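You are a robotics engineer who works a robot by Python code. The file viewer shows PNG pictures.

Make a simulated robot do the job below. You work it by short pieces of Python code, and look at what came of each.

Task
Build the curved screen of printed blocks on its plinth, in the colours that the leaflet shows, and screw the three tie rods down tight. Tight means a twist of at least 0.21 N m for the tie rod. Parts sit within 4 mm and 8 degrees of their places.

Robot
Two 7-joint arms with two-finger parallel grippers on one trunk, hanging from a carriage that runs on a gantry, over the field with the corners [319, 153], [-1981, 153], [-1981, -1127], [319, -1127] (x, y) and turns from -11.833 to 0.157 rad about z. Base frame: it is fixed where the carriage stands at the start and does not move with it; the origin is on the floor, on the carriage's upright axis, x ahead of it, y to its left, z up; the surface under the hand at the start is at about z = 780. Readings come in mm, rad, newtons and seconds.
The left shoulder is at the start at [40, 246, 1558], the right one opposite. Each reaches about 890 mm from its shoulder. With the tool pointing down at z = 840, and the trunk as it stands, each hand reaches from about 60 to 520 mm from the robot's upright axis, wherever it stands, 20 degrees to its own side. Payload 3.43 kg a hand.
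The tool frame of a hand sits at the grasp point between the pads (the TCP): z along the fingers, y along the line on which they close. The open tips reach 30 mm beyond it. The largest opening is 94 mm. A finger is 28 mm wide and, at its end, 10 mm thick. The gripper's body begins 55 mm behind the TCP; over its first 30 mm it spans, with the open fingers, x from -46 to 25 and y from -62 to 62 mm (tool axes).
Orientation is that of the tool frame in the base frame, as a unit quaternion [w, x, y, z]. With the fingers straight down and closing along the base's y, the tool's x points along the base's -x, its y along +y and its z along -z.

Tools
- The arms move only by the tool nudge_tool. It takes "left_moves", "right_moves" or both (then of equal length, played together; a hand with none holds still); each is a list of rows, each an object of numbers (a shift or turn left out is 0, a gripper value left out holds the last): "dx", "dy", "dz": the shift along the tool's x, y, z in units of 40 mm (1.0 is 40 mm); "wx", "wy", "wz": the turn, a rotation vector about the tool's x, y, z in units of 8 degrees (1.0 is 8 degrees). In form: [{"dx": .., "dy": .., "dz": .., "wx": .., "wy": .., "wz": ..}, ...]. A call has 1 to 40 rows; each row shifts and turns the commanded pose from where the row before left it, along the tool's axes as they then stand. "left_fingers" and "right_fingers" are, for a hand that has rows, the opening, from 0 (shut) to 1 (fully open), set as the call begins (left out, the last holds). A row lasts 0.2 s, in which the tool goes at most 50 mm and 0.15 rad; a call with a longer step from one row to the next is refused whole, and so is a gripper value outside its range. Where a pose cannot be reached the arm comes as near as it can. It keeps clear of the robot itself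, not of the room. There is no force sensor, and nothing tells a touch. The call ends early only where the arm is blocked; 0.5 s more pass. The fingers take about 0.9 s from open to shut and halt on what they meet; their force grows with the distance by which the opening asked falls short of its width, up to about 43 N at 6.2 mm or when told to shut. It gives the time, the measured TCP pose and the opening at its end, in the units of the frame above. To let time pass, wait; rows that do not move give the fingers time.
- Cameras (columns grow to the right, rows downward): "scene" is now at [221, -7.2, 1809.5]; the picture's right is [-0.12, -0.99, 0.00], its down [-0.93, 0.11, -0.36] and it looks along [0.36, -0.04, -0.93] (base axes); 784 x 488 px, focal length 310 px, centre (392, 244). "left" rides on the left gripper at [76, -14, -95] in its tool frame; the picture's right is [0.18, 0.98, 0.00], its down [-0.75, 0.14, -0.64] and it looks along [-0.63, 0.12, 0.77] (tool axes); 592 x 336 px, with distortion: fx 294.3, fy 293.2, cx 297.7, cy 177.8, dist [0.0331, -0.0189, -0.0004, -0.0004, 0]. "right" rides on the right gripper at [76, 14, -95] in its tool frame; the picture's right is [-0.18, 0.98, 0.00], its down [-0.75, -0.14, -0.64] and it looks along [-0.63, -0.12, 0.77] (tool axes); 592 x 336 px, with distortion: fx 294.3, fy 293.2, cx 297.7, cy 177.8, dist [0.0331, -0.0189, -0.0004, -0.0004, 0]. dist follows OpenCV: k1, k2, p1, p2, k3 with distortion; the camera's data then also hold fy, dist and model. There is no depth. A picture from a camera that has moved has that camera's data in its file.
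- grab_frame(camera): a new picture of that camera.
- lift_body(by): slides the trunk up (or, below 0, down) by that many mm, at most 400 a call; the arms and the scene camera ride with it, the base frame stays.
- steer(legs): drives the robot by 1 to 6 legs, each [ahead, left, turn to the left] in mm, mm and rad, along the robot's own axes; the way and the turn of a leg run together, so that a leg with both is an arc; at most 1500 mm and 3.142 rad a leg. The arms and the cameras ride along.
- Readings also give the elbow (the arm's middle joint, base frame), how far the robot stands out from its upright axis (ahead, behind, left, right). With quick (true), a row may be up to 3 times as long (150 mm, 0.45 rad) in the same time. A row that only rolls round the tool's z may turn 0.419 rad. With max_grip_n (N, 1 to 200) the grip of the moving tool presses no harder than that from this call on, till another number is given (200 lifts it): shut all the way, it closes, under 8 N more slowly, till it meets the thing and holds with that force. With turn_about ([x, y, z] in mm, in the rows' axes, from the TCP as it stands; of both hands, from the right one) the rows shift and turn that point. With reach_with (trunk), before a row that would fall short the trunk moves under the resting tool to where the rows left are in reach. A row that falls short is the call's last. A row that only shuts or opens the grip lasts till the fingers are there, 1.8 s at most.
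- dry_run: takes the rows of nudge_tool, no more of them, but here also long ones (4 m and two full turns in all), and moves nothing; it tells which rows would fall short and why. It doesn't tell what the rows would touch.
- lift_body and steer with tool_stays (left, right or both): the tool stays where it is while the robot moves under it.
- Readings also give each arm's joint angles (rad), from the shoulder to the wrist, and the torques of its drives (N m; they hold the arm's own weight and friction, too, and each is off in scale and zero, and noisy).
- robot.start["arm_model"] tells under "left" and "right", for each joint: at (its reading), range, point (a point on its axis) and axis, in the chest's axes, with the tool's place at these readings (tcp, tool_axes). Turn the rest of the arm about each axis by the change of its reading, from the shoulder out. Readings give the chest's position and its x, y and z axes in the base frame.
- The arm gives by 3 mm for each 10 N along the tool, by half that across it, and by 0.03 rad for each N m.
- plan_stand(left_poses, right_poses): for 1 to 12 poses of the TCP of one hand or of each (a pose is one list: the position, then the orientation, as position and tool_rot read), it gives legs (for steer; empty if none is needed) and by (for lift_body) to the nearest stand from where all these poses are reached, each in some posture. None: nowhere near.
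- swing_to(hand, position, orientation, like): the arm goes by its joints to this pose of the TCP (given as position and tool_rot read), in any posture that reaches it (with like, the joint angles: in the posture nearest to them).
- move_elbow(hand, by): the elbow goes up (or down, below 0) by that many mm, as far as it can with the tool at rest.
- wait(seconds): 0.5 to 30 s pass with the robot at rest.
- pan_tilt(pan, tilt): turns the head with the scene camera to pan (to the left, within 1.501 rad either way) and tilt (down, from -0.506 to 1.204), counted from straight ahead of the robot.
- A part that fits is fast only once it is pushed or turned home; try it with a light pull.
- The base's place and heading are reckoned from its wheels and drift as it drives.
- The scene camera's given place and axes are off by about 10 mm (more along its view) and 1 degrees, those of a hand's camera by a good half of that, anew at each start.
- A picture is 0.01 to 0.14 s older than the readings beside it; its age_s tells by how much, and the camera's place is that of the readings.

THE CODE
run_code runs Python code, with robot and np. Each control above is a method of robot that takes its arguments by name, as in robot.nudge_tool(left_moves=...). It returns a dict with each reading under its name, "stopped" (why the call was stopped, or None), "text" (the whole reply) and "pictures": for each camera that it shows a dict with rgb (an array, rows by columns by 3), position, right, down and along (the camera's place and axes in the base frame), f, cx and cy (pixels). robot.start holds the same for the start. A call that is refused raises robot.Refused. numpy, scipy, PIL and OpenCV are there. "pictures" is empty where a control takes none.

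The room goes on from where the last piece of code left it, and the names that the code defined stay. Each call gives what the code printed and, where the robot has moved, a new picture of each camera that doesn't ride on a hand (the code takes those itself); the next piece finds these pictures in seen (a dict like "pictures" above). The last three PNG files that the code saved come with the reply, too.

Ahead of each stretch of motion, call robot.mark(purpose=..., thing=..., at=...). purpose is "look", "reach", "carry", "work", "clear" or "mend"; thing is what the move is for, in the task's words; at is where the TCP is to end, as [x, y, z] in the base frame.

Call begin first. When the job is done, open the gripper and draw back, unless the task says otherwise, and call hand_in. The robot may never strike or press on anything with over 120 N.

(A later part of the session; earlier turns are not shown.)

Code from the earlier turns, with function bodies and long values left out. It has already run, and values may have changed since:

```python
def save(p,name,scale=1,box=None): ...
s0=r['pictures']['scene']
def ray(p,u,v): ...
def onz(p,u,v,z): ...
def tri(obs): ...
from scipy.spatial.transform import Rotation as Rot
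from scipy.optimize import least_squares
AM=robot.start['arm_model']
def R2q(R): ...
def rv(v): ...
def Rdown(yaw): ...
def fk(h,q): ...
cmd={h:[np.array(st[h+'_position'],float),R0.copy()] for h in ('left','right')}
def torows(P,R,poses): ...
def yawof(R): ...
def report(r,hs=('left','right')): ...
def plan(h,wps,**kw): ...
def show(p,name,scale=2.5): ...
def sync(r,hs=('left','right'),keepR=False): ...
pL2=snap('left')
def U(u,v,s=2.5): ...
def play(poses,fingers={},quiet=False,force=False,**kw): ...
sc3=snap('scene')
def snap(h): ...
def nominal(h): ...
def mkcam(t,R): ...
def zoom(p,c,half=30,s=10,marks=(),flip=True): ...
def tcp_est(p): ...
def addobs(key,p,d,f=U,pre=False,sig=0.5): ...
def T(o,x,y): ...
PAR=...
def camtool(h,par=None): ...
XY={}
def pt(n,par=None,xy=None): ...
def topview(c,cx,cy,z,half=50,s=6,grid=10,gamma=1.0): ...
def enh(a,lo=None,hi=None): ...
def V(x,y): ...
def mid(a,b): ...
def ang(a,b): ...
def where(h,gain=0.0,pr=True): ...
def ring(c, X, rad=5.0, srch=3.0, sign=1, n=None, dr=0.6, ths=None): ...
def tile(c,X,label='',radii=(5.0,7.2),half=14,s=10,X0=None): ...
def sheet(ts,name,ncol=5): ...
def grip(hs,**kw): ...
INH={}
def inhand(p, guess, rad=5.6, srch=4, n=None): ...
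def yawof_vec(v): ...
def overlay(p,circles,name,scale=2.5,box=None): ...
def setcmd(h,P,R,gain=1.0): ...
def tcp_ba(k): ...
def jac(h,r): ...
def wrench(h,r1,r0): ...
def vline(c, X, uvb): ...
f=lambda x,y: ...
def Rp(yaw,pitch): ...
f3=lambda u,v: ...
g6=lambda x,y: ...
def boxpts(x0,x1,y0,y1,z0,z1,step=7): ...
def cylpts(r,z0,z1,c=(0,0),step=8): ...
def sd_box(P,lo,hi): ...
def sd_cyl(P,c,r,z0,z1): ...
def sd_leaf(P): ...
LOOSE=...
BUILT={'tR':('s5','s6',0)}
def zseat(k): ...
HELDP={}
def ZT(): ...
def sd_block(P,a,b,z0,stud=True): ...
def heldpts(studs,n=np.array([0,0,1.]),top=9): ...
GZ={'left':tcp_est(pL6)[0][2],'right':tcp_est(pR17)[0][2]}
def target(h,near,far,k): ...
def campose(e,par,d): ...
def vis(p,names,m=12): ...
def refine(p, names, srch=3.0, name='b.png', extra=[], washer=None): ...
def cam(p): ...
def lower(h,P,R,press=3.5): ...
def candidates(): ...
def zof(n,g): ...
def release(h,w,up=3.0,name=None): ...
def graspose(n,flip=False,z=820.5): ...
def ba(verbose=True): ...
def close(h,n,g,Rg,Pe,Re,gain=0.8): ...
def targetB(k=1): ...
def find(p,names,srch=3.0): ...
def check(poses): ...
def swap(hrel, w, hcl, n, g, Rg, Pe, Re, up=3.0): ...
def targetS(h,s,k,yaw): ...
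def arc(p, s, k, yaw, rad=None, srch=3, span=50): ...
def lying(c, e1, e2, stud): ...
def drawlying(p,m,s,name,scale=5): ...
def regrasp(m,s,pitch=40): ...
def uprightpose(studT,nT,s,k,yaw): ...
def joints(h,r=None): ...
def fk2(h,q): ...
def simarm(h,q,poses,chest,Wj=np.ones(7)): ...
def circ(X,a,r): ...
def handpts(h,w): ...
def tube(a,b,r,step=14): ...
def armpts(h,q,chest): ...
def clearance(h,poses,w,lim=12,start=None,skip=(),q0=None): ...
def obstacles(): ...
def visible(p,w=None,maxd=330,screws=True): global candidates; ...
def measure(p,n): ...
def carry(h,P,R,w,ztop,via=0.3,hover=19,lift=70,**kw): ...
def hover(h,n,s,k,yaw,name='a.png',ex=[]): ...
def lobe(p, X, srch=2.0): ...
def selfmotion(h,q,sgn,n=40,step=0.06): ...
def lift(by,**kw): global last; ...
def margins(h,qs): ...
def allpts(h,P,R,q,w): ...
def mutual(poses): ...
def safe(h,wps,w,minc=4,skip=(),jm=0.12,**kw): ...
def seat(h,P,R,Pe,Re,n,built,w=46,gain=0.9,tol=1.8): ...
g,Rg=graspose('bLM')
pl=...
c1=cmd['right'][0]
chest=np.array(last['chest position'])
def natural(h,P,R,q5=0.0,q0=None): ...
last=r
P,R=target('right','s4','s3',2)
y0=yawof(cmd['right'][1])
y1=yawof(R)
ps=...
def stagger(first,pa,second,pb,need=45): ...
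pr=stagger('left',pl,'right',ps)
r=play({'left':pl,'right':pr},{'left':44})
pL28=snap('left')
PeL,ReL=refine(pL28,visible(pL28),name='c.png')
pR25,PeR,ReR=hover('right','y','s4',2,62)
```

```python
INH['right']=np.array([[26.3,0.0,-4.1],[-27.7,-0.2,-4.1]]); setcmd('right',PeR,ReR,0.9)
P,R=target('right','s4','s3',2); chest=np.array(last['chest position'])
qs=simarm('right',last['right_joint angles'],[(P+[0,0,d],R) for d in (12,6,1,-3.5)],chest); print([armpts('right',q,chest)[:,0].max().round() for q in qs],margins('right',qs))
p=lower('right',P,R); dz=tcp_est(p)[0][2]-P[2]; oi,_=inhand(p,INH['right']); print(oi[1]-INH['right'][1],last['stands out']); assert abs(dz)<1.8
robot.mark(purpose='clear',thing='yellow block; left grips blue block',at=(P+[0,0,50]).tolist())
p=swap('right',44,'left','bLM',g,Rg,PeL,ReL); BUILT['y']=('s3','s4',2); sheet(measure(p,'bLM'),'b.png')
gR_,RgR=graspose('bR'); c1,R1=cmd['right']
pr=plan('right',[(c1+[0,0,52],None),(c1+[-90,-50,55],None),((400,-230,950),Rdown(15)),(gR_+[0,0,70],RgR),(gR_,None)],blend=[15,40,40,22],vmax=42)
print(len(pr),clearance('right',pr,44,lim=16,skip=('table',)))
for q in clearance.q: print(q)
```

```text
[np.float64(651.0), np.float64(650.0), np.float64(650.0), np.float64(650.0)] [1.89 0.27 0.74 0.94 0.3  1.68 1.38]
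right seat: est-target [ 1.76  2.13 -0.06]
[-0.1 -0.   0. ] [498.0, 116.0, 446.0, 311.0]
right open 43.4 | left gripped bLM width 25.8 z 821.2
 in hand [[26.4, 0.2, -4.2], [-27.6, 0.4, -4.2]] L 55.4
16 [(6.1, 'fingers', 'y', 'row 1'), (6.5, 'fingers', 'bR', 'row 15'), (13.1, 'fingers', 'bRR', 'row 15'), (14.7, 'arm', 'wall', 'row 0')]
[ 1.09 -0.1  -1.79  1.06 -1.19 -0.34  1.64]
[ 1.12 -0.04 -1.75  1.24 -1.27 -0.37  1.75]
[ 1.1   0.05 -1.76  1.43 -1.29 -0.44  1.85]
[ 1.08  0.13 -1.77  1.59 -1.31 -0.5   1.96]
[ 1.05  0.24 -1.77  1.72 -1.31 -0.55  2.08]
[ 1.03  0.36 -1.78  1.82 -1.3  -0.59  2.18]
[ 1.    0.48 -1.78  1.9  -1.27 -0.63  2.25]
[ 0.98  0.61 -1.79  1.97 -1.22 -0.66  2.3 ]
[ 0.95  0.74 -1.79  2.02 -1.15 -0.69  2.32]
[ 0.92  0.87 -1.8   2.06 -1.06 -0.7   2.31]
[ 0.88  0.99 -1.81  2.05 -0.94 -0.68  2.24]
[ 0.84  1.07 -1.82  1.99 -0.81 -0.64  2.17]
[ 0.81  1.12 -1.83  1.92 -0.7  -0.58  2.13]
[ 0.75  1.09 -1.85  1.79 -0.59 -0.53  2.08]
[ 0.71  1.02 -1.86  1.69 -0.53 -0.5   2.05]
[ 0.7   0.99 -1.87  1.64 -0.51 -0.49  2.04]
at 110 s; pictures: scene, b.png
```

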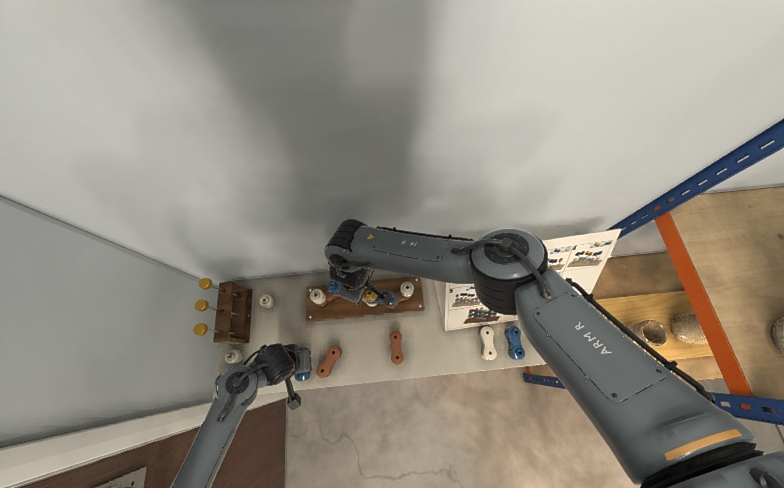

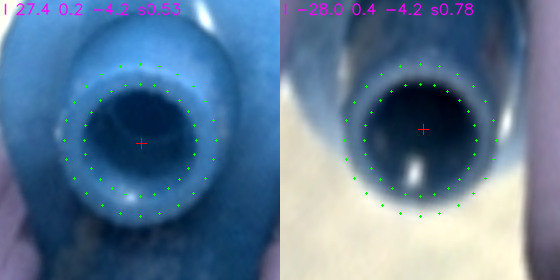

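```python
sc7=snap('scene'); save(sc7,'a.png',3,(480,100,784,488))
def bearing(L):
    Aa=[];bb=[]
    for c,uv in L:
        d=ray(c,*uv)[:2]; n=np.array([-d[1],d[0]])/np.linalg.norm(d); Aa.append(n); bb.append(n@np.array(c['position'])[:2])
    x=np.linalg.lstsq(np.array(Aa),np.array(bb),rcond=None)[0]; return x,np.array(Aa)@x-bb
print('front post',bearing([(cam(s0),(700,324)),(cam(s0),(770,312)),(cam(sc3),(700,399)),(cam(sc3),(770,410))]))
print('back post',bearing([(cam(s0),(650,128)),(cam(s0),(760,27)),(cam(sc3),(650,212)),(cam(sc3),(760,139))]))
print('beam corner',tri([(cam(s0),614,177),(cam(sc3),673,208)]))
c=cam(sc7); print([ (q,(fk2('right',q)[2][3]+chest).round()) for q in clearance.q[-4:]])
for q in selfmotion('right',clearance.q[-1],1,90)[::8]: print(q,(fk2('right',q)[2][3]+chest).round(), armpts('right',q,chest)[:,1].min().round())
```

```text
front post (array([ 236.04, -653.48]), array([ 2.98, -2.83, -1.76,  1.62]))
back post (array([ 640.26, -603.23]), array([ 0.26,  0.2 ,  5.21, -5.67]))
beam corner (array([ 635.29, -650.38, 1067.12]), [array([ 0.5, -0.6]), array([-0.7,  0.7])])
[(array([ 0.81,  1.12, -1.83,  1.92, -0.7 , -0.58,  2.13]), array([ 315., -538., 1352.])), (array([ 0.75,  1.09, -1.85,  1.79, -0.59, -0.53,  2.08]), array([ 315., -532., 1339.])), (array([ 0.71,  1.02, -1.86,  1.69, -0.53, -0.5 ,  2.05]), array([ 321., -520., 1320.])), (array([ 0.7 ,  0.99, -1.87,  1.64, -0.51, -0.49,  2.04]), array([ 323., -514., 1312.]))]
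[ 0.67  1.   -1.82  1.64 -0.52 -0.5   2.02] [ 318. -515. 1310.] -573.0
[ 0.41  1.02 -1.46  1.63 -0.6  -0.55  1.88] [ 279. -518. 1292.] -573.0
[ 0.15  0.98 -1.09  1.62 -0.67 -0.62  1.74] [ 240. -513. 1272.] -577.0
[-0.09  0.89 -0.74  1.61 -0.74 -0.7   1.57] [ 198. -497. 1249.] -569.0
[-0.27  0.74 -0.41  1.6  -0.8  -0.82  1.35] [ 154. -466. 1222.] -541.0
[-0.38  0.53 -0.12  1.6  -0.82 -0.95  1.08] [ 115. -415. 1194.] -489.0
[-0.43  0.31  0.1   1.61 -0.75 -1.08  0.75] [  90. -354. 1173.] -437.0
[-0.44  0.12  0.25  1.63 -0.58 -1.17  0.39] [  80. -295. 1162.] -409.0
[-0.43 -0.03  0.34  1.65 -0.33 -1.22  0.02] [  82. -246. 1158.] -385.0
[-0.39 -0.15  0.4   1.66 -0.06 -1.24 -0.34] [  93. -206. 1157.] -394.0
[-0.33 -0.26  0.46  1.66  0.23 -1.23 -0.71] [ 113. -171. 1157.] -397.0
[-0.24 -0.37  0.56  1.64  0.48 -1.2  -1.07] [ 144. -139. 1160.] -392.0
at 110 s; pictures: a.png
```

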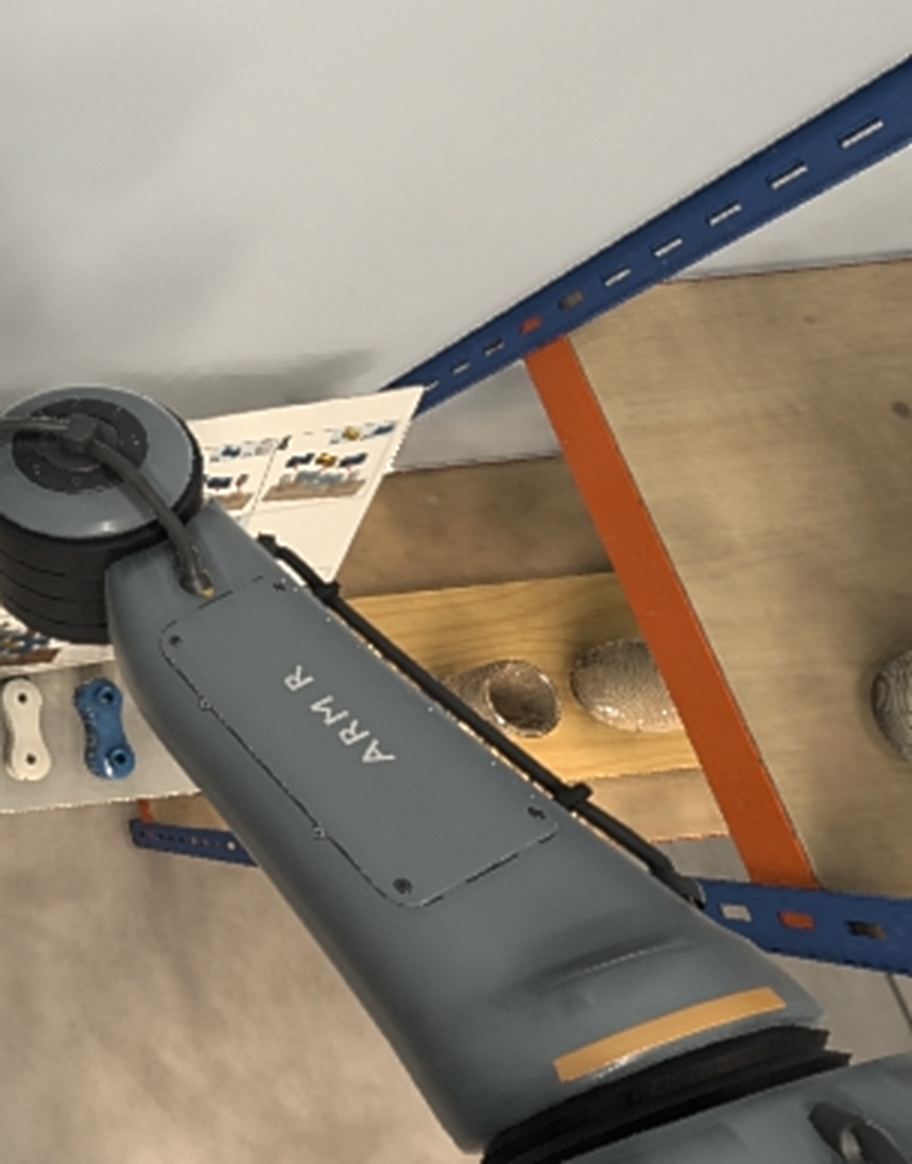

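```python
pa_=plan('right',[(c1+[0,0,52],None),(c1+[-130,-70,60],Rdown(45))],blend=[15],vmax=42)
qa=simarm('right',last['right_joint angles'],pa_,chest)[-1]; print(qa)
qb,e=natural('right',gR_+[-10,0,110],RgR,0.0,[-0.3,0.1,0.3,1.8,0,-1.5,0]); print(qb,e)
ob=obstacles()
for t in np.linspace(0,1,11):
    q=qa+(qb-qa)*t; P_,R_,pts=fk('right',q); W=allpts('right',P_+chest,R_,q,44)
    print('%.1f'%t,(P_+chest).round(),R_[:,2].round(2),sorted([(round(f(W).min()),k) for k,f in ob.items()])[:2])
```

```text
[ 1.01  0.18 -1.75  1.75 -1.39 -0.59  2.35]
[-0.49 -0.23  0.41  2.05  0.   -1.52 -0.43] 0.0
0.0 [435.   2. 981.] [ 0.  0. -1.] [(89, 'bB'), (93, 'y')]
0.1 [ 420.  108. 1024.] [-0.    0.31 -0.95] [(125, 'y'), (135, 'wall')]
0.2 [ 433.  182. 1087.] [ 0.05  0.56 -0.83] [(135, 'wall'), (183, 'y')]
0.3 [ 474.  215. 1147.] [ 0.17  0.7  -0.7 ] [(127, 'wall'), (195, 'leaflet')]
0.4 [ 535.  204. 1187.] [ 0.32  0.73 -0.6 ] [(88, 'wall'), (209, 'leaflet')]
0.5 [ 596.  153. 1194.] [ 0.47  0.66 -0.58] [(27, 'wall'), (208, 'leaflet')]
0.6 [ 639.   69. 1164.] [ 0.56  0.53 -0.64] [(-15, 'wall'), (171, 'leaflet')]
0.7 [ 646.  -35. 1105.] [ 0.56  0.36 -0.75] [(-17, 'wall'), (89, 'leaflet')]
0.8 [ 604. -147. 1034.] [ 0.45  0.2  -0.87] [(-3, 'leaflet'), (31, 'wall')]
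0.9 [ 514. -252.  969.] [ 0.25  0.07 -0.97] [(4, 'leaflet'), (119, 'wall')]
1.0 [ 385. -342.  931.] [-0.  0. -1.] [(76, 'bR'), (81, 'bRR')]
at 110 s; pictures: none, as the robot has not moved
```

```python
pr=safe('right',[(c1+[0,0,50],None),(c1+[-75,-35,48],None),((450,-40,890),Rdown(35)),((412,-150,864),Rdown(5))],44,blend=[14,25,40],vmax=42,jm=0.05); print(np.array(clearance.q)[:,4])
c0=cmd['left'][0]; opts={}
for near,far in (('s1','s2'),('s2','s1')):
    P,R=target('left',near,far,2); y0=yawof(cmd['left'][1]); y1=yawof(R)
    ps=plan('left',[(c0+[0,0,70],None),((470,225,935),Rdown(y0+0.55*(y1-y0))),(P+[0,0,44],R),(P+[0,0,19],None)],blend=[25,40,15],vmax=42); opts[near]=ps
    print(near,yawof(R),len(ps),clearance('left',ps,26,lim=20,skip=('table',)),clearance.q[-1],margins('left',clearance.q))
```

```text
right 12 rows; clearance [(5.1, 'fingers', 'y', 'row 1'), (14.7, 'arm', 'wall', 'row 0')] end q [ 0.77  0.61 -1.79  1.73 -0.91 -0.73  2.42] margin 0.19 j5
[-1.18 -1.26 -1.28 -1.27 -1.23 -1.17 -1.12 -1.07 -1.03 -0.98 -0.93 -0.91]
s1 -65.86500722305638 12 [(13.5, 'held', 'bM', 'row 11'), (13.5, 'held', 'wS3', 'row 11'), (14.0, 'fingers', 'cL', 'row 0'), (18.6, 'held', 'y', 'row 10')] [ 0.16 -0.09  0.13  1.43 -1.46 -1.68  0.2 ] [0.74 0.16 2.22 0.66 0.   0.17 1.87]
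s2 114.13499277694363 17 [(13.5, 'held', 'bM', 'row 16'), (13.5, 'held', 'wS3', 'row 16'), (14.0, 'fingers', 'cL', 'row 0'), (15.0, 'camera', 'wall', 'row 15'), (18.6, 'held', 'y', 'row 16')] [-0.   -0.01 -0.12  1.63 -0.25 -1.63  2.37] [0.73 0.35 2.4  0.61 0.42 0.31 0.63]
at 110 s; pictures: none, as the robot has not moved
```

```python
P,R=target('left','s2','s1',2)
pl=stagger('right',pr,'left',opts['s2'])
robot.mark(purpose='carry',thing='blue block to studs 1 and 2, third course',at=P.tolist())
r=play({'left':pl,'right':pr}); print(r['stands out'])
pL29,PeL,ReL=hover('left','bLM','s2',2,114)
chest=np.array(last['chest position'])
qs=selfmotion('right',last['right_joint angles'],1,90); print(len(qs),min(q[4] for q in qs),min(armpts('right',q,chest)[:,1].min() for q in qs))
```

```text
delay 0 gap (np.float64(115.2), 2)
left pos [579.6 174.  942.5] d [0.55 1.02 2.01] drot(deg) [ 0.29 -0.19  0.2 ] yaw 114.3 w 25.3 elb [223.3, 239.3, 1141.9] q [-0.003, -0.003, -0.157, 1.637, -0.161, -1.635, 2.307]
right pos [ 411.  -148.   865.1] d [-1.   2.   1.1] drot(deg) [-0.25  0.56  0.16] yaw 5.2 w 43.4 elb [398.5, -410.5, 1263.3] q [0.782, 0.604, -1.801, 1.728, -0.927, -0.719, 2.442]
 t 113.7 chest [154.9, -0.2, 1479.1] stopped None
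[494.0, 94.0, 304.0, 488.0]
 in hand [[27.1, 0.2, -4.2], [-26.9, 0.4, -4.2]] L 54.6
refined [579.67 172.05 941.81] shift [ 0.36 -1.23 -0.78 -0.24 -0.12 -0.14] res {'cLf': 0.2, 'kBL': 0.25} vs cmd [ 0.62 -0.93  1.32]
 rim offset [-2.6  3.1] 0.43
90 -1.1121184810075866 -484.7888207893991
at 114 s; pictures: scene, b.png, a.png
```

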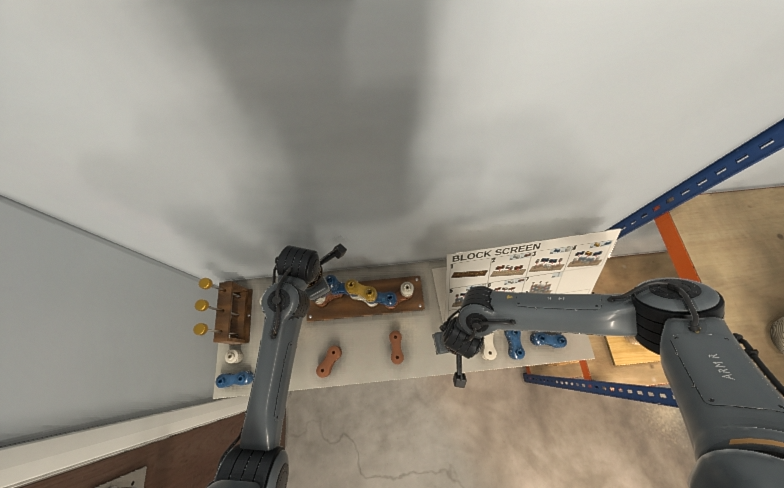

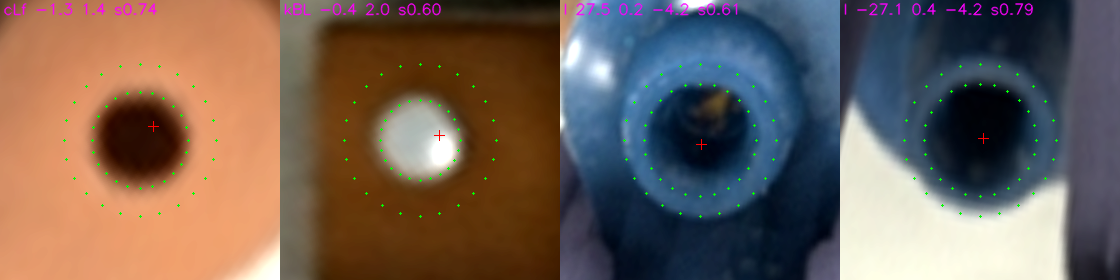

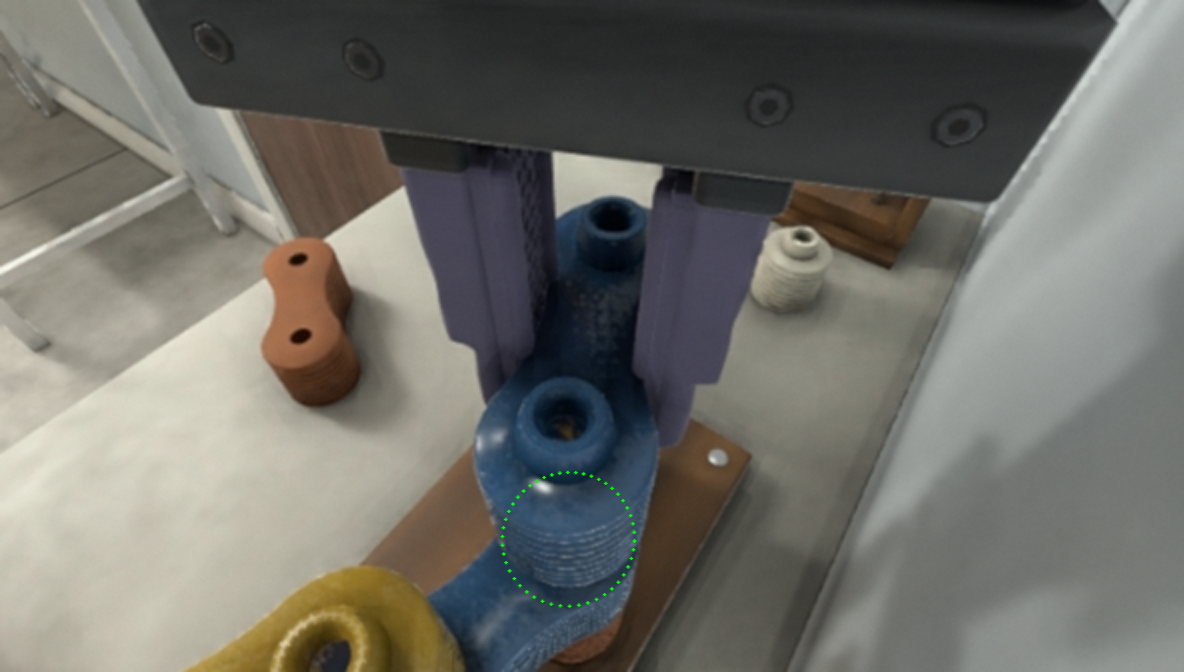

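```python
setcmd('left',PeL,ReL,0.9); P,R=target('left','s2','s1',2)
p=seat('left',P,R,PeL,ReL,'bLM',('s1','s2',2),w=52)
robot.mark(purpose='reach',thing='blue block for studs 5 and 6',at=graspose('bR')[0].tolist())
r=robot.move_elbow(hand='right',by=-120); last=r; report(r,['right'])
print('rack top near edge',[onz(cam(pL2),*U(*q),892) for q in ((440,662),(541,669),(642,375),(581,365))])
def single_pose(n,yaw,pitch,tipz=7.0):
    R=Rp(yaw,pitch); a=np.radians(pitch); tip=np.r_[XY[n],ZT()+tipz+14*np.sin(a)]+rv([0,0,np.radians(yaw)])@np.array([11*np.tan(a),0,0])
    return tip-30*R[:,2],R
c0,Rc=cmd['left']
for yaw,pitch in ((67.5,0),(67.5,12),(67.5,18)):
    gs,Rs=single_pose('wS2',yaw,pitch)
    ps=plan('left',[(c0+[0,0,52],None),((560,290,960),Rp(90,pitch/2)),(gs-70*Rs[:,2],Rs),(gs,None)],blend=[18,40,22],vmax=42)
    print(yaw,pitch,gs,len(ps),clearance('left',ps,52,lim=20,skip=('table',)),clearance.q[-1],margins('left',clearance.q).min())
```

```text
left seat: est-target [1.36 0.54 0.22]
 moved in hand [-0.2 -0.   0. ]
left open 52.4
right pos [ 411.3 -147.9  865.1] d [-0.7  2.1  1.1] drot(deg) [-0.13  0.45  0.04] yaw 5.0 w 43.4 elb [171.2, -357.6, 1158.6] q [-0.164, 0.377, -0.506, 1.726, -0.962, -1.272, 1.433]
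 t 117.9 chest [153.6, 0.1, 1477.1] stopped None
rack top near edge [array([471.66, 462.55, 892.  ]), array([476.63, 424.23, 892.  ]), array([627.16, 428.14, 892.  ]), array([627.34, 460.64, 892.  ])]
67.5 0 [583.69 363.64 817.13] 10 [(-1.7, 'body', 'rack', 'row 8'), (6.8, 'body', 'rod2', 'row 7'), (8.3, 'fingers', 'wS2', 'row 8'), (8.7, 'fingers', 'bLM', 'row 1'), (9.2, 'arm', 'rod1', 'row 9'), (15.3, 'camera', 'wall', 'row 0'), (19.0, 'body', 'rod3', 'row 7'), (20.6, 'arm', 'rod2', 'row 9'), (25.1, 'arm', 'rod3', 'row 8')] [ 0.11  0.18  0.18  1.11 -0.47 -1.22  1.42] 0.28414928844198606
67.5 12 [582.19 360.04 819.39] 10 [(8.3, 'fingers', 'wS2', 'row 9'), (8.7, 'fingers', 'bLM', 'row 1'), (13.4, 'body', 'rack', 'row 9'), (15.3, 'camera', 'wall', 'row 0'), (17.4, 'camera', 'bLM', 'row 7')] [ 0.07  0.35 -0.2   1.22 -0.37 -1.14  1.71] 0.2789822907245145
67.5 18 [581.51 358.38 819.99] 11 [(3.6, 'camera', 'bLM', 'row 8'), (8.3, 'fingers', 'wS2', 'row 9'), (8.9, 'fingers', 'bLM', 'row 1'), (14.0, 'camera', 'wS3', 'row 9'), (15.3, 'camera', 'wall', 'row 0')] [ 0.09  0.44 -0.41  1.24 -0.31 -1.13  1.87] 0.27588551808539985
at 118 s; pictures: scene
```

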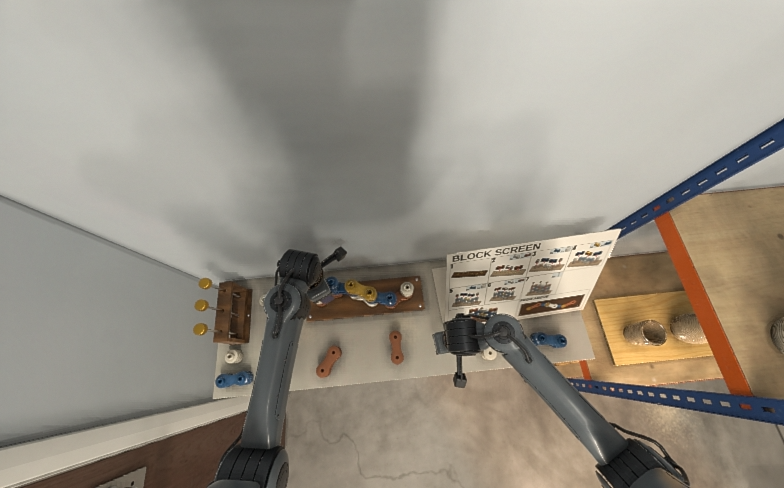

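```python
gs,Rs=single_pose('wS2',67.5,12)
pl=safe('left',[(c0+[0,0,52],None),((560,290,960),Rp(90,6)),(gs-70*Rs[:,2],Rs),(gs,None)],52,skip=('table',),blend=[18,40,22],vmax=40)
p=snap('right'); v=visible(p); PeR,ReR=refine(p,v,name=None); setcmd('right',PeR,ReR,0.8)
gR_,RgR=graspose('bR')
pr=safe('right',[(gR_+[0,0,66],RgR),(gR_,None)],44,skip=('table',),blend=22,vmax=35)
robot.mark(purpose='reach',thing='white single and blue block',at=gs.tolist())
r=play({'left':pl,'right':pr})
pL30=snap('left'); pR26=snap('right'); print(visible(pL30),visible(pR26))
PeL,ReL=refine(pL30,visible(pL30),name='a.png'); PeR,ReR=refine(pR26,visible(pR26),name='b.png'); show(pL30,'c.png',1.5)
```

```text
left 11 rows; clearance [(8.3, 'fingers', 'wS2', 'row 9'), (9.1, 'fingers', 'bLM', 'row 1')] end q [ 0.07  0.35 -0.2   1.22 -0.37 -1.14  1.71] margin 0.28 j6
refined [ 410.8  -147.62  865.06] shift [-0.34  0.39 -0.11  0.08 -0.08 -0.1 ] res {'cMf': 0.0, 'cWn': 0.15, 'cWf': 0.15} vs cmd [-1.2   2.38  1.06]
right 9 rows; clearance [(6.5, 'fingers', 'bR', 'row 8')] end q [-0.34  0.62 -0.22  1.6  -0.83 -0.9   1.2 ] margin 0.32 j5
left pos [581.8 361.8 819.9] d [-0.39  1.76  0.51] drot(deg) [-0.1   0.35 -0.09] yaw 67.4 w 52.4 elb [250.0, 363.3, 1160.4] q [0.08, 0.37, -0.22, 1.206, -0.426, -1.134, 1.78]
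right pos [ 395.5 -343.7  822.4] d [ 0.33 -1.65  1.9 ] drot(deg) [-0.11  0.    0.08] yaw -1.7 w 43.4 elb [130.4, -437.1, 1204.5] q [-0.342, 0.627, -0.223, 1.609, -0.834, -0.897, 1.211]
 t 120.6 chest [153.5, 0.2, 1476.9] stopped None
['wS2'] ['cWn', 'cWf', 'bRn', 'bRf']
refined [581.61 359.64 818.93] shift [ 0.16 -1.69 -0.93  0.    0.01 -0.  ] res {'wS2': 0.15} vs cmd [-0.58 -0.39 -0.45]
refined [ 396.12 -342.05  822.78] shift [-0.05  1.61  0.11  0.12  0.27  0.04] res {'cWn': 0.35, 'cWf': 0.2, 'bRn': 0.8, 'bRf': 0.65} vs cmd [ 0.95 -0.    2.28]
at 121 s; pictures: scene, a.png, b.png, c.png
```

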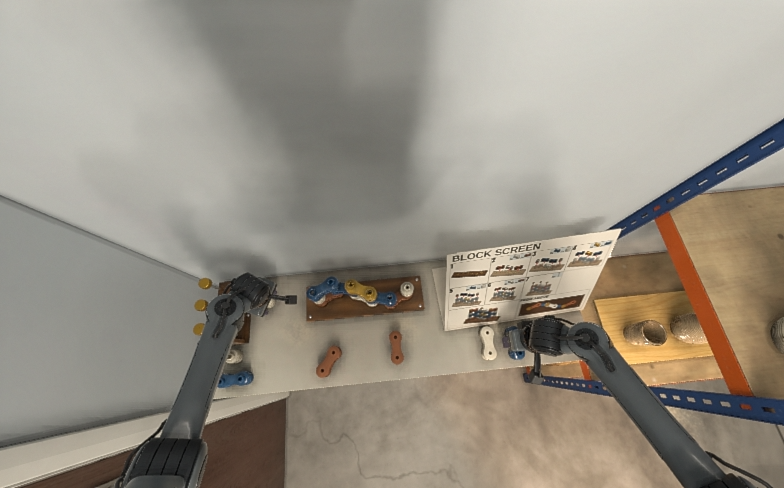

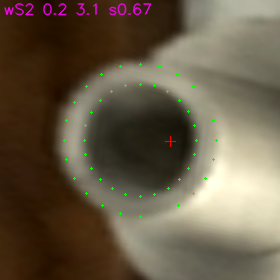

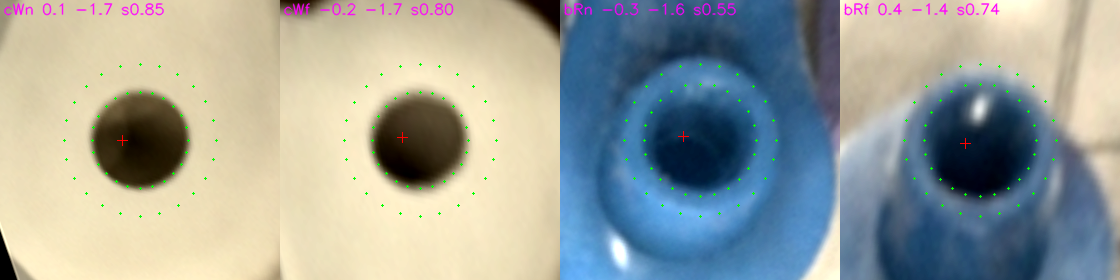

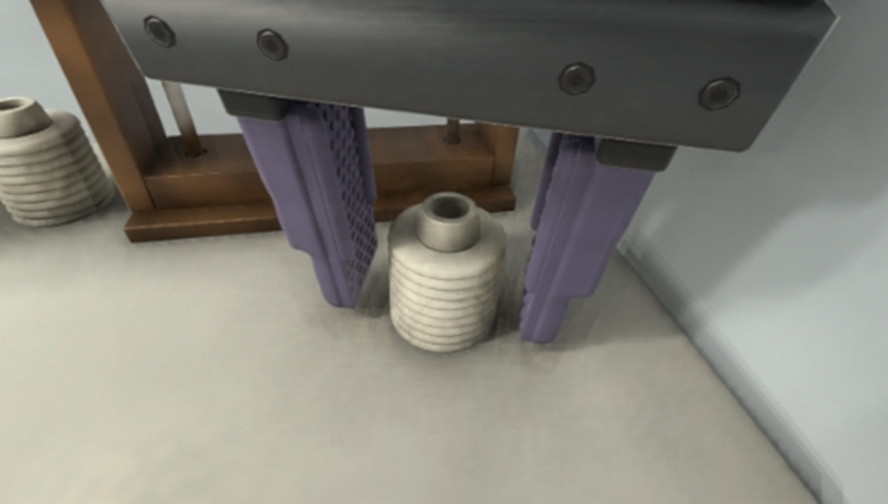

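```python
setcmd('left',PeL+[0,0,0.4],ReL,0.8); setcmd('right',PeR,ReR,0.8)
r=play({'left':[(gs,Rs)],'right':[(gR_,RgR)]},{'left':0,'right':0},max_grip_n=25,force=True)
if r['left_width']>37 or r['right_width']>29: r=play({'left':[(gs,Rs)],'right':[(gR_,RgR)]},force=True)
pL31=snap('left'); pR27=snap('right')
LOOSE.pop('wS2'); LOOSE.pop('bR'); GZ['left']=0.6*tcp_est(pL31)[0][2]+0.4*gs[2]; GZ['right']=0.6*tcp_est(pR27)[0][2]+0.4*gR_[2]
NT={}
def measureS(p,g,R):
    # a single held with a lean
    h=p['hand']; n=R.T@np.array([0,0,-1.]); NT[h]=n
    d=GZ[h]-PAR['g'][0]; X0=np.array([-11*np.tan(np.arctan2(n[0],n[2]))*0,0,0.]); X0=X0+n*(d-X0@n)
    e1=np.cross([0,1.,0],n); X0=X0+e1*((SGUESS-X0)@e1)
    oi,ts=inhand(p,[X0],n=n); INH[h]=oi; HELDP[h]=heldpts(oi,n); print(' in hand',oi,n); return ts
SGUESS=Rs.T@(pt('wS2')-gs)
sheet(measureS(pL31,gs,Rs)+measure(pR27,'bR'),'b.png'); print(SGUESS)
```

```text
left pos [582.3 361.9 819.8] d [0.11 1.86 0.41] drot(deg) [-0.2  -0.14  0.02] yaw 67.6 w 34.4 elb [247.9, 365.0, 1161.7] q [0.077, 0.372, -0.223, 1.211, -0.419, -1.127, 1.78]
right pos [ 395.6 -343.1  820.7] d [ 0.43 -1.05  0.2 ] drot(deg) [-0.11  0.12 -0.26] yaw -2.1 w 25.3 elb [128.4, -440.1, 1208.1] q [-0.344, 0.623, -0.223, 1.606, -0.829, -0.895, 1.213]
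 t 121.8 chest [153.6, 0.2, 1476.9] stopped None
 in hand [[-6.18 -0.2  -4.57]] [0.21 0.   0.98]
 in hand [[27.3, -0.2, -4.7], [-26.7, -0.0, -4.7]] L 55.2
[-5.07  0.   -5.1 ]
at 122 s; pictures: scene, b.png
```

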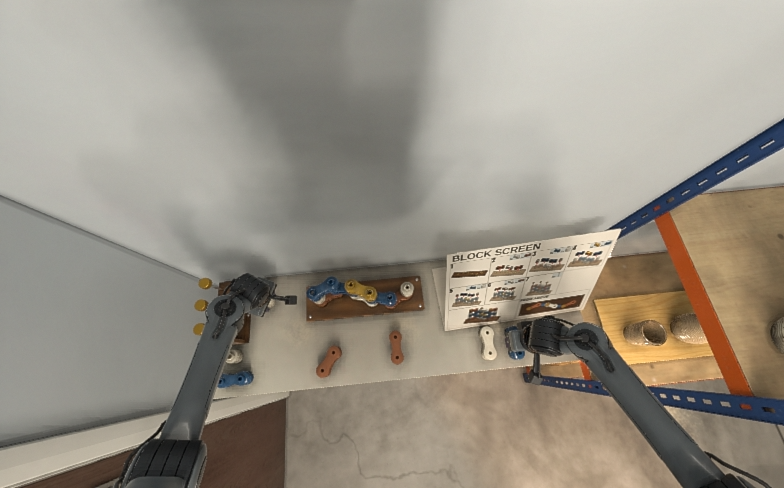

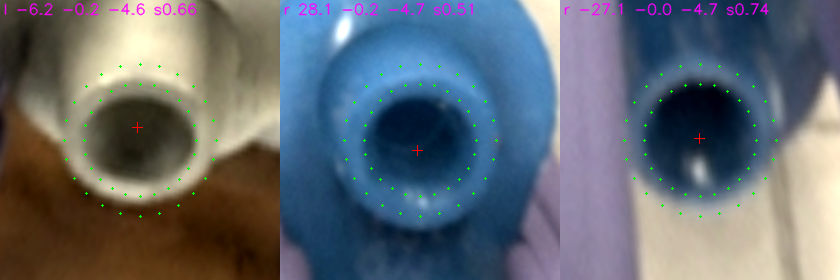

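```python
P,R=target('right','s5','s6',2); c1=cmd['right'][0]
ps=safe('right',[(c1+[-8,0,68],None),((400,-140,900),Rdown(-30)),((490,-50,962),Rdown(-60)),(P+[0,0,44],R),(P+[0,0,19],None)],26,skip=('table',),blend=[22,60,30,14],vmax=44,minc=8,jm=0.2)
robot.mark(purpose='carry',thing='blue block to studs 5 and 6, third course',at=P.tolist())
r=play({'right':ps}); print(r['left_width'])
pR28,PeR,ReR=hover('right','bR','s5',2,-66)
```

```text
right 13 rows; clearance [] end q [ 0.1  -0.09 -0.37  1.48 -0.79 -1.63  2.32] margin 0.24 j5
right pos [553.9 -29.8 939.9] d [ 1.73 -0.79 -0.16] drot(deg) [-0.22 -0.13 -0.16] yaw -66.2 w 25.2 elb [254.7, -207.2, 1142.5] q [0.099, -0.08, -0.377, 1.494, -0.73, -1.632, 2.271]
 t 124.8 chest [153.4, 0.1, 1476.7] stopped None
34.1
 in hand [[27.0, -0.6, -4.7], [-27.0, 0.2, -4.7]] L 54.3
no marks [ 1.98 -0.58  0.23]
 rim offset [ 3.5 -1.8] 0.37
at 125 s; pictures: scene, b.png, a.png
```

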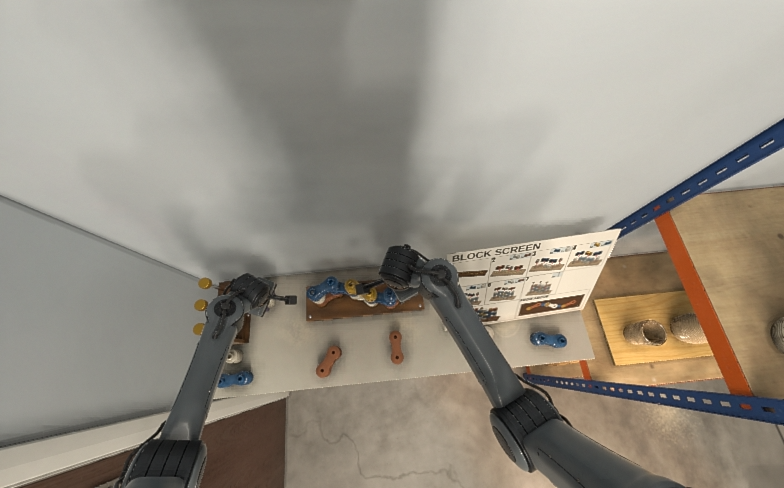

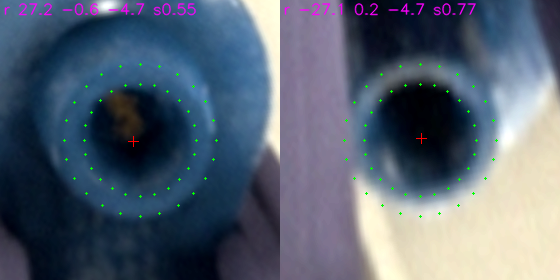

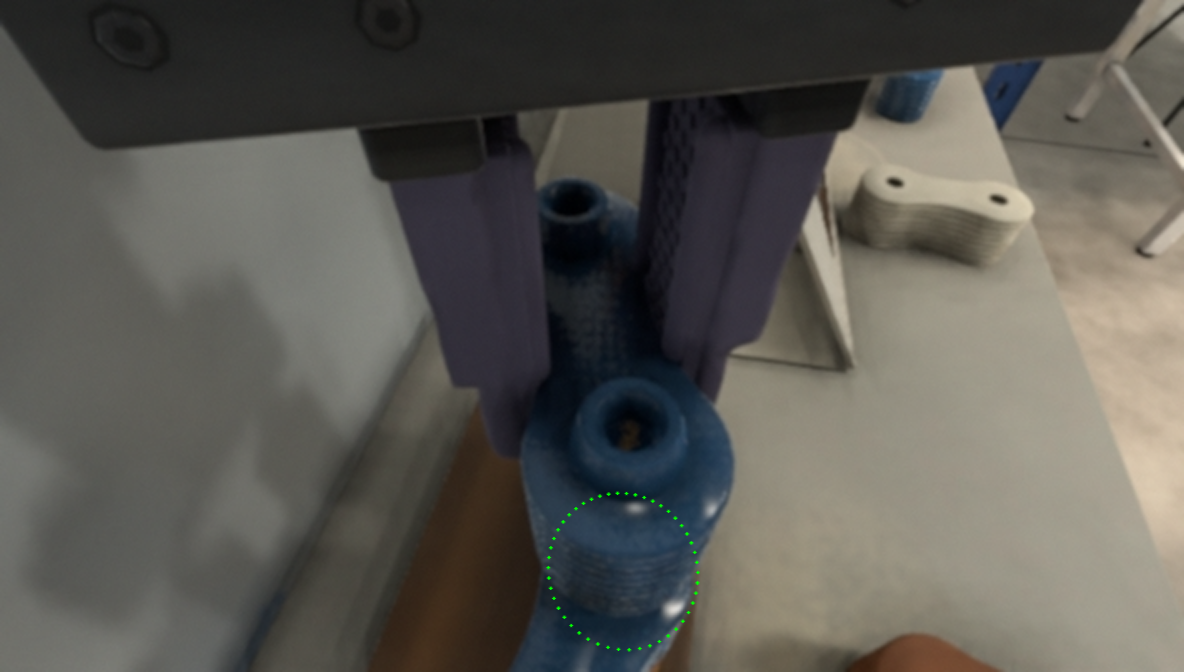

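```python
PeR,ReR=refine(pR28,['cWf','cWn'],srch=4)
INH['right']=np.array([[27.0,-0.3,-4.7],[-27.0,0.1,-4.7]])
setcmd('right',PeR,ReR,0.8); P,R=target('right','s5','s6',2)
p=seat('right',P,R,PeR,ReR,'bR',('s5','s6',2),w=46); print(last['left_width'])
p=pL32=snap('left'); ts=measureS(p,gs,Rs); sheet(ts,'a.png')
```

```text
refined [553.73 -29.98 940.86] shift [-0.42 -0.39  0.56 -0.38  0.27 -0.07] res {'cWf': 0.2, 'cWn': 0.25} vs cmd [ 1.56 -0.97  0.79]
right seat: est-target [ 0.36  0.9  -0.8 ]
 moved in hand [ 0. -0.  0.]
right open 46.2
34.1
 in hand [[-6.18 -0.2  -4.57]] [0.21 0.   0.98]
at 127 s; pictures: scene, b.png, a.png
```

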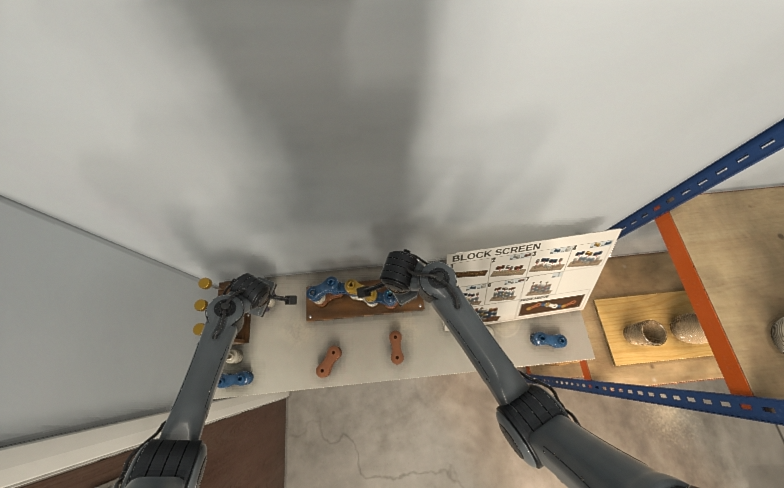

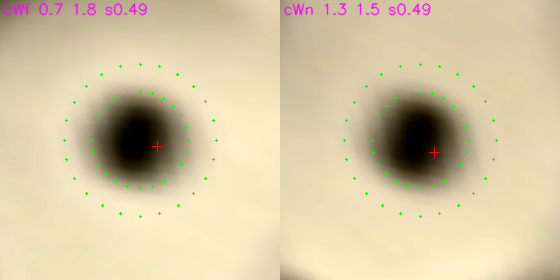

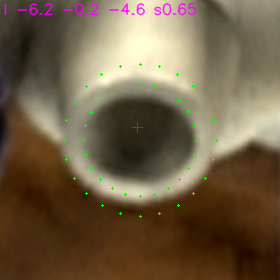

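```python
gR_,RgR=graspose('bRR',flip=True); c1,R1=cmd['right']; print(yawof(RgR))
pr=safe('right',[(c1+[0,0,50],None),((450,-70,965),None),((390,-250,930),Rdown(-85)),(gR_+[0,0,70],RgR),(gR_,None)],46,skip=('table',),blend=[16,45,60,22],vmax=45,jm=0.0); print(np.array(clearance.q)[::3])
gR2,RgR2=graspose('bRR')
pr2=safe('right',[(c1+[0,0,50],None),((450,-70,965),Rdown(-45)),((390,-250,930),Rdown(15)),(gR2+[0,0,70],RgR2),(gR2,None)],46,skip=('table',),blend=[16,45,60,22],vmax=45,jm=-1); print(np.array(clearance.q)[::3])
```

```text
-102.6977684428123
right 15 rows; clearance [(5.3, 'fingers', 'bR', 'row 1'), (7.4, 'fingers', 'bRR', 'row 14')] end q [-0.32  0.05  0.6   1.51 -0.65 -1.21  1.84] margin 0.21 j2
[[ 0.09 -0.09 -0.37  1.51 -0.73 -1.65  2.26]
 [-0.24 -0.05 -0.28  1.9  -0.8  -1.73  2.24]
 [-0.47 -0.02  0.04  2.04 -0.8  -1.57  2.15]
 [-0.43 -0.17  0.52  1.97 -0.85 -1.48  1.92]
 [-0.28 -0.06  0.75  1.67 -0.8  -1.36  1.84]]
right 22 rows; clearance [(5.5, 'fingers', 'bR', 'row 1'), (7.4, 'fingers', 'bRR', 'row 21')] end q [-0.38  0.36  0.32  1.47 -0.9  -1.   -0.72] margin 0.00 j5
[[ 0.09 -0.09 -0.37  1.51 -0.73 -1.65  2.26]
 [-0.2  -0.11 -0.24  1.85 -0.95 -1.75  1.97]
 [-0.34 -0.11 -0.03  1.96 -1.16 -1.7   1.54]
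 [-0.39 -0.14  0.22  1.99 -1.35 -1.61  1.08]
 [-0.37 -0.12  0.44  1.95 -1.46 -1.51  0.58]
 [-0.33 -0.02  0.58  1.85 -1.46 -1.41  0.07]
 [-0.36  0.23  0.53  1.7  -1.38 -1.19 -0.33]
 [-0.38  0.36  0.32  1.47 -0.9  -1.   -0.72]]
at 127 s; pictures: none, as the robot has not moved
```

```python
LOOSE['wS2']=('wS2','wS2'); HELDP.pop('left')
gs2,Rs2=single_pose('wS2',72.5,12)
pl=[(gs,Rs)]*7+[(gs2,Rs2)]; print(clearance('left',pl,44,skip=('table',)))
robot.mark(purpose='reach',thing='last blue block; white single, firmer grip',at=gR_.tolist())
r=play({'right':pr,'left':pl},{'left':44})
pR29=snap('right'); v=visible(pR29); PeR,ReR=refine(pR29,v,name='b.png'); setcmd('right',PeR,ReR,0.8)
r=play({'left':[(gs2,Rs2)],'right':[(gR_,RgR)]},{'left':0,'right':0},max_grip_n=25,force=True)
```

```text
[(4.3, 'fingers', 'wS2', 'row 7')]
right pos [ 390.6 -439.5  819.3] d [-2.85 -1.11 -1.2 ] drot(deg) [ 0.09  0.07 -0.22] yaw -102.9 w 46.2 elb [111.8, -285.4, 1151.7] q [-0.325, 0.059, 0.599, 1.506, -0.658, -1.194, 1.861]
left pos [582.6 361.  817.9] d [ 0.09  1.08 -1.49] drot(deg) [ 0.05 -0.19 -0.28] yaw 72.3 w 44.2 elb [251.3, 359.1, 1159.8] q [0.082, 0.354, -0.216, 1.199, -0.377, -1.152, 1.813]
 t 130.5 chest [153.5, 0.2, 1477.3] stopped None
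refined [ 392.11 -437.48  818.88] shift [ 1.57  1.48 -0.1  -0.01  0.01  0.42] res {'bRRa': 0.35, 'bRRb': 0.7} vs cmd [-1.34  0.9  -1.62]
left pos [582.8 361.1 818.1] d [ 0.29  1.18 -1.29] drot(deg) [ 0.12 -0.28 -0.28] yaw 72.3 w 34.8 elb [251.3, 359.1, 1159.8] q [0.082, 0.354, -0.216, 1.199, -0.375, -1.152, 1.813]
right pos [ 392.3 -440.5  821.7] d [-1.15 -2.11  1.2 ] drot(deg) [ 0.09  0.07 -0.22] yaw -102.9 w 25.4 elb [114.1, -283.9, 1146.1] q [-0.319, 0.058, 0.604, 1.508, -0.661, -1.199, 1.861]
 t 131.6 chest [153.5, 0.1, 1477.3] stopped None
at 132 s; pictures: scene, b.png
```

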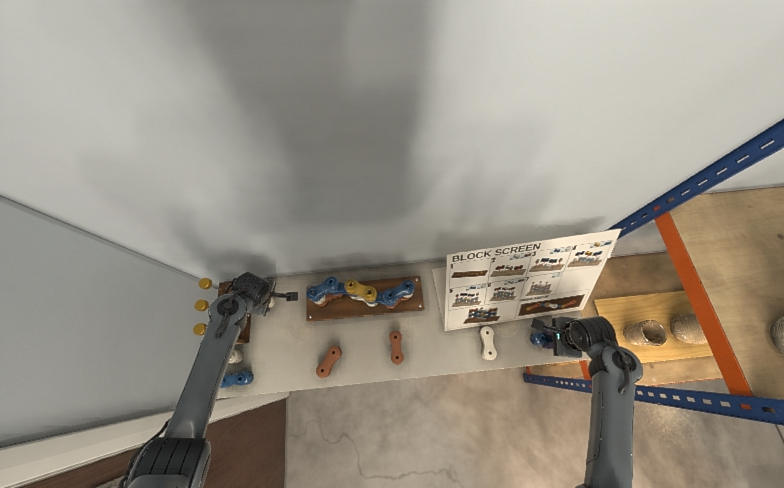

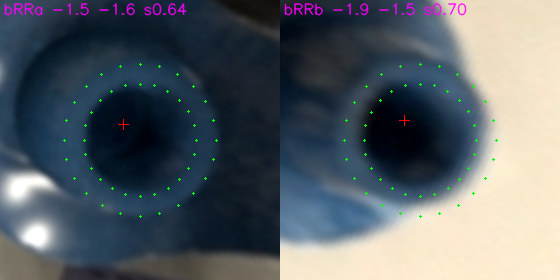

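```python
pR30=snap('right'); LOOSE.pop('bRR'); GZ['right']=0.6*tcp_est(pR30)[0][2]+0.4*gR_[2]; ts=measure(pR30,'bRR')
gs,Rs=single_pose('wS2',63.3,12); print(clearance('left',[(gs,Rs)],44,skip=('table',)))
r=play({'left':[tuple(cmd['left'])]},{'left':44},quiet=True,force=True); assert r['left_width']>41
r=play({'left':[(0.5*(gs+gs2),Rp(68,12)),(gs,Rs)]},quiet=True)
r=play({'left':[(gs,Rs)]},{'left':0},max_grip_n=25,force=True)
pL33=snap('left'); LOOSE.pop('wS2'); GZ['left']=0.6*tcp_est(pL33)[0][2]+0.4*gs[2]; SGUESS=Rs.T@(pt('wS2')-gs)
sheet(ts+measureS(pL33,gs,Rs),'b.png'); print(GZ)
c0,Rc=cmd['left']
for yaw in (20,0,-25):
    P,R=uprightpose(INH['left'][0],NT['left'],'s6',3,yaw)
    ps=plan('left',[(c0-50*Rc[:,2]+[0,0,25],None),((490,250,950),Rp(50,12)),((490,40,1005),Rp(yaw+10,12)),(P+[0,0,42],R),(P+[0,0,19],None)],blend=[22,50,40,15],vmax=42)
    print(yaw,len(ps),clearance('left',ps,33,lim=18,skip=('table',)),clearance.q[-1],margins('left',clearance.q))
```

```text
in hand [[26.2, -0.4, -4.4], [-27.8, -0.7, -4.4]] L 54.1
[(4.3, 'fingers', 'wS2', 'row 0'), (11.2, 'body', 'rack', 'row 0')]
left pos [582.1 361.  818.4] d [ 0.17  0.84 -0.99] drot(deg) [ 0.22 -0.53 -0.15] yaw 63.2 w 33.2 elb [244.9, 366.7, 1163.8] q [0.075, 0.389, -0.251, 1.213, -0.422, -1.1, 1.735]
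 t 134.2 chest [153.7, 0.1, 1477.3] stopped None
 in hand [[-7.98 -0.   -5.31]] [0.21 0.   0.98]
{'left': np.float64(818.5790776773629), 'right': np.float64(821.0465646204768)}
20 15 [(12.1, 'body', 'rack', 'row 0'), (13.5, 'held', 'bR', 'row 14')] [ 0.29 -0.05 -0.78  1.45 -0.74 -1.6   1.86] [0.9  0.33 1.78 0.54 0.7  0.23 1.14]
0 15 [(12.1, 'body', 'rack', 'row 0'), (13.5, 'held', 'bR', 'row 14')] [ 0.28 -0.02 -0.75  1.48 -0.85 -1.53  1.61] [0.9  0.35 1.81 0.53 0.56 0.29 1.22]
-25 18 [(12.1, 'body', 'rack', 'row 0'), (13.5, 'held', 'bR', 'row 17')] [ 0.27 -0.01 -0.69  1.49 -1.   -1.44  1.25] [0.9  0.33 1.88 0.53 0.36 0.35 1.22]
at 134 s; pictures: scene, b.png
```

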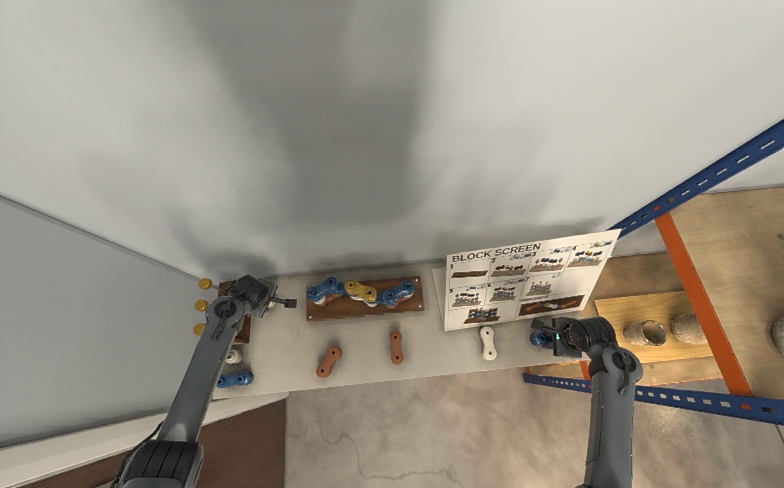

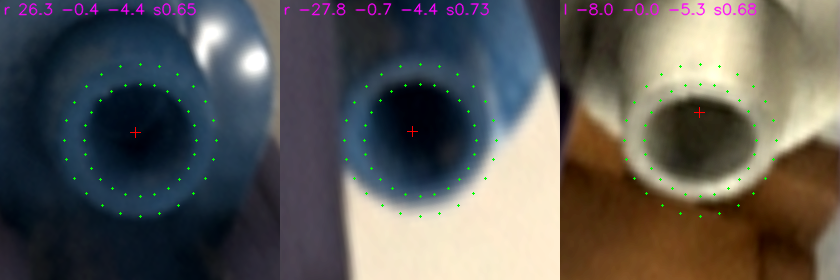

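```python
yaw=0; P,R=uprightpose(INH['left'][0],NT['left'],'s6',3,yaw)
ps=safe('left',[(c0-50*Rc[:,2]+[0,0,25],None),((490,250,950),Rp(50,12)),((490,40,1005),Rp(yaw+10,12)),(P+[0,0,42],R),(P+[0,0,19],None)],33,skip=('table',),blend=[22,50,40,15],vmax=42,minc=8,jm=0.25)
robot.mark(purpose='carry',thing='white single to stud 6, fourth course',at=P.tolist())
r=play({'left':ps}); assert r['left_width']>30
p=pL34=snap('left'); SGUESS=INH['left'][0].copy(); ts=measureS(p,None,Rs); v=visible(p); print(v); show(p,'a.png',2)
if v: PeL,ReL=refine(p,v,extra=ts)
```

```text
left 15 rows; clearance [] end q [ 0.28 -0.02 -0.75  1.48 -0.85 -1.53  1.61] margin 0.29 j6
left pos [557.8 -52.9 971.5] d [ 1.47  0.51 -2.38] drot(deg) [ 0.02 -0.29 -0.23] yaw -0.2 w 0.0 elb [310.3, 217.0, 1156.2] q [0.279, -0.017, -0.768, 1.48, -0.813, -1.525, 1.573]
 t 137.7 chest [153.7, 0.1, 1477.2] stopped None
Traceback (most recent call last):
  File "code101", line 5, in <module>
    r=play({'left':ps}); assert r['left_width']>30
                                ^^^^^^^^^^^^^^^^^^
AssertionError
at 138 s; pictures: scene
```

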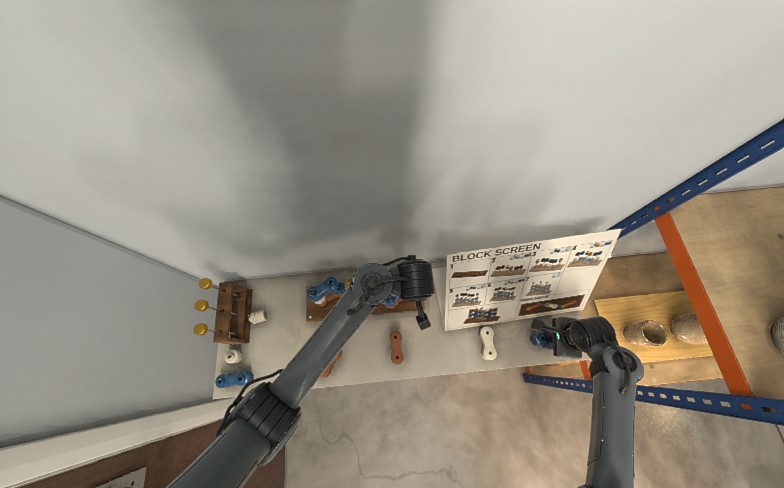

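```python
HELDP.pop('left',None)
sc8=snap('scene'); save(sc8,'a.png',9,(190,265,345,400))
p=pL34=snap('left'); show(p,'b.png',2); show(pL33,'c.png',2.5)
```

```text
at 138 s; pictures: a.png, b.png, c.png
```

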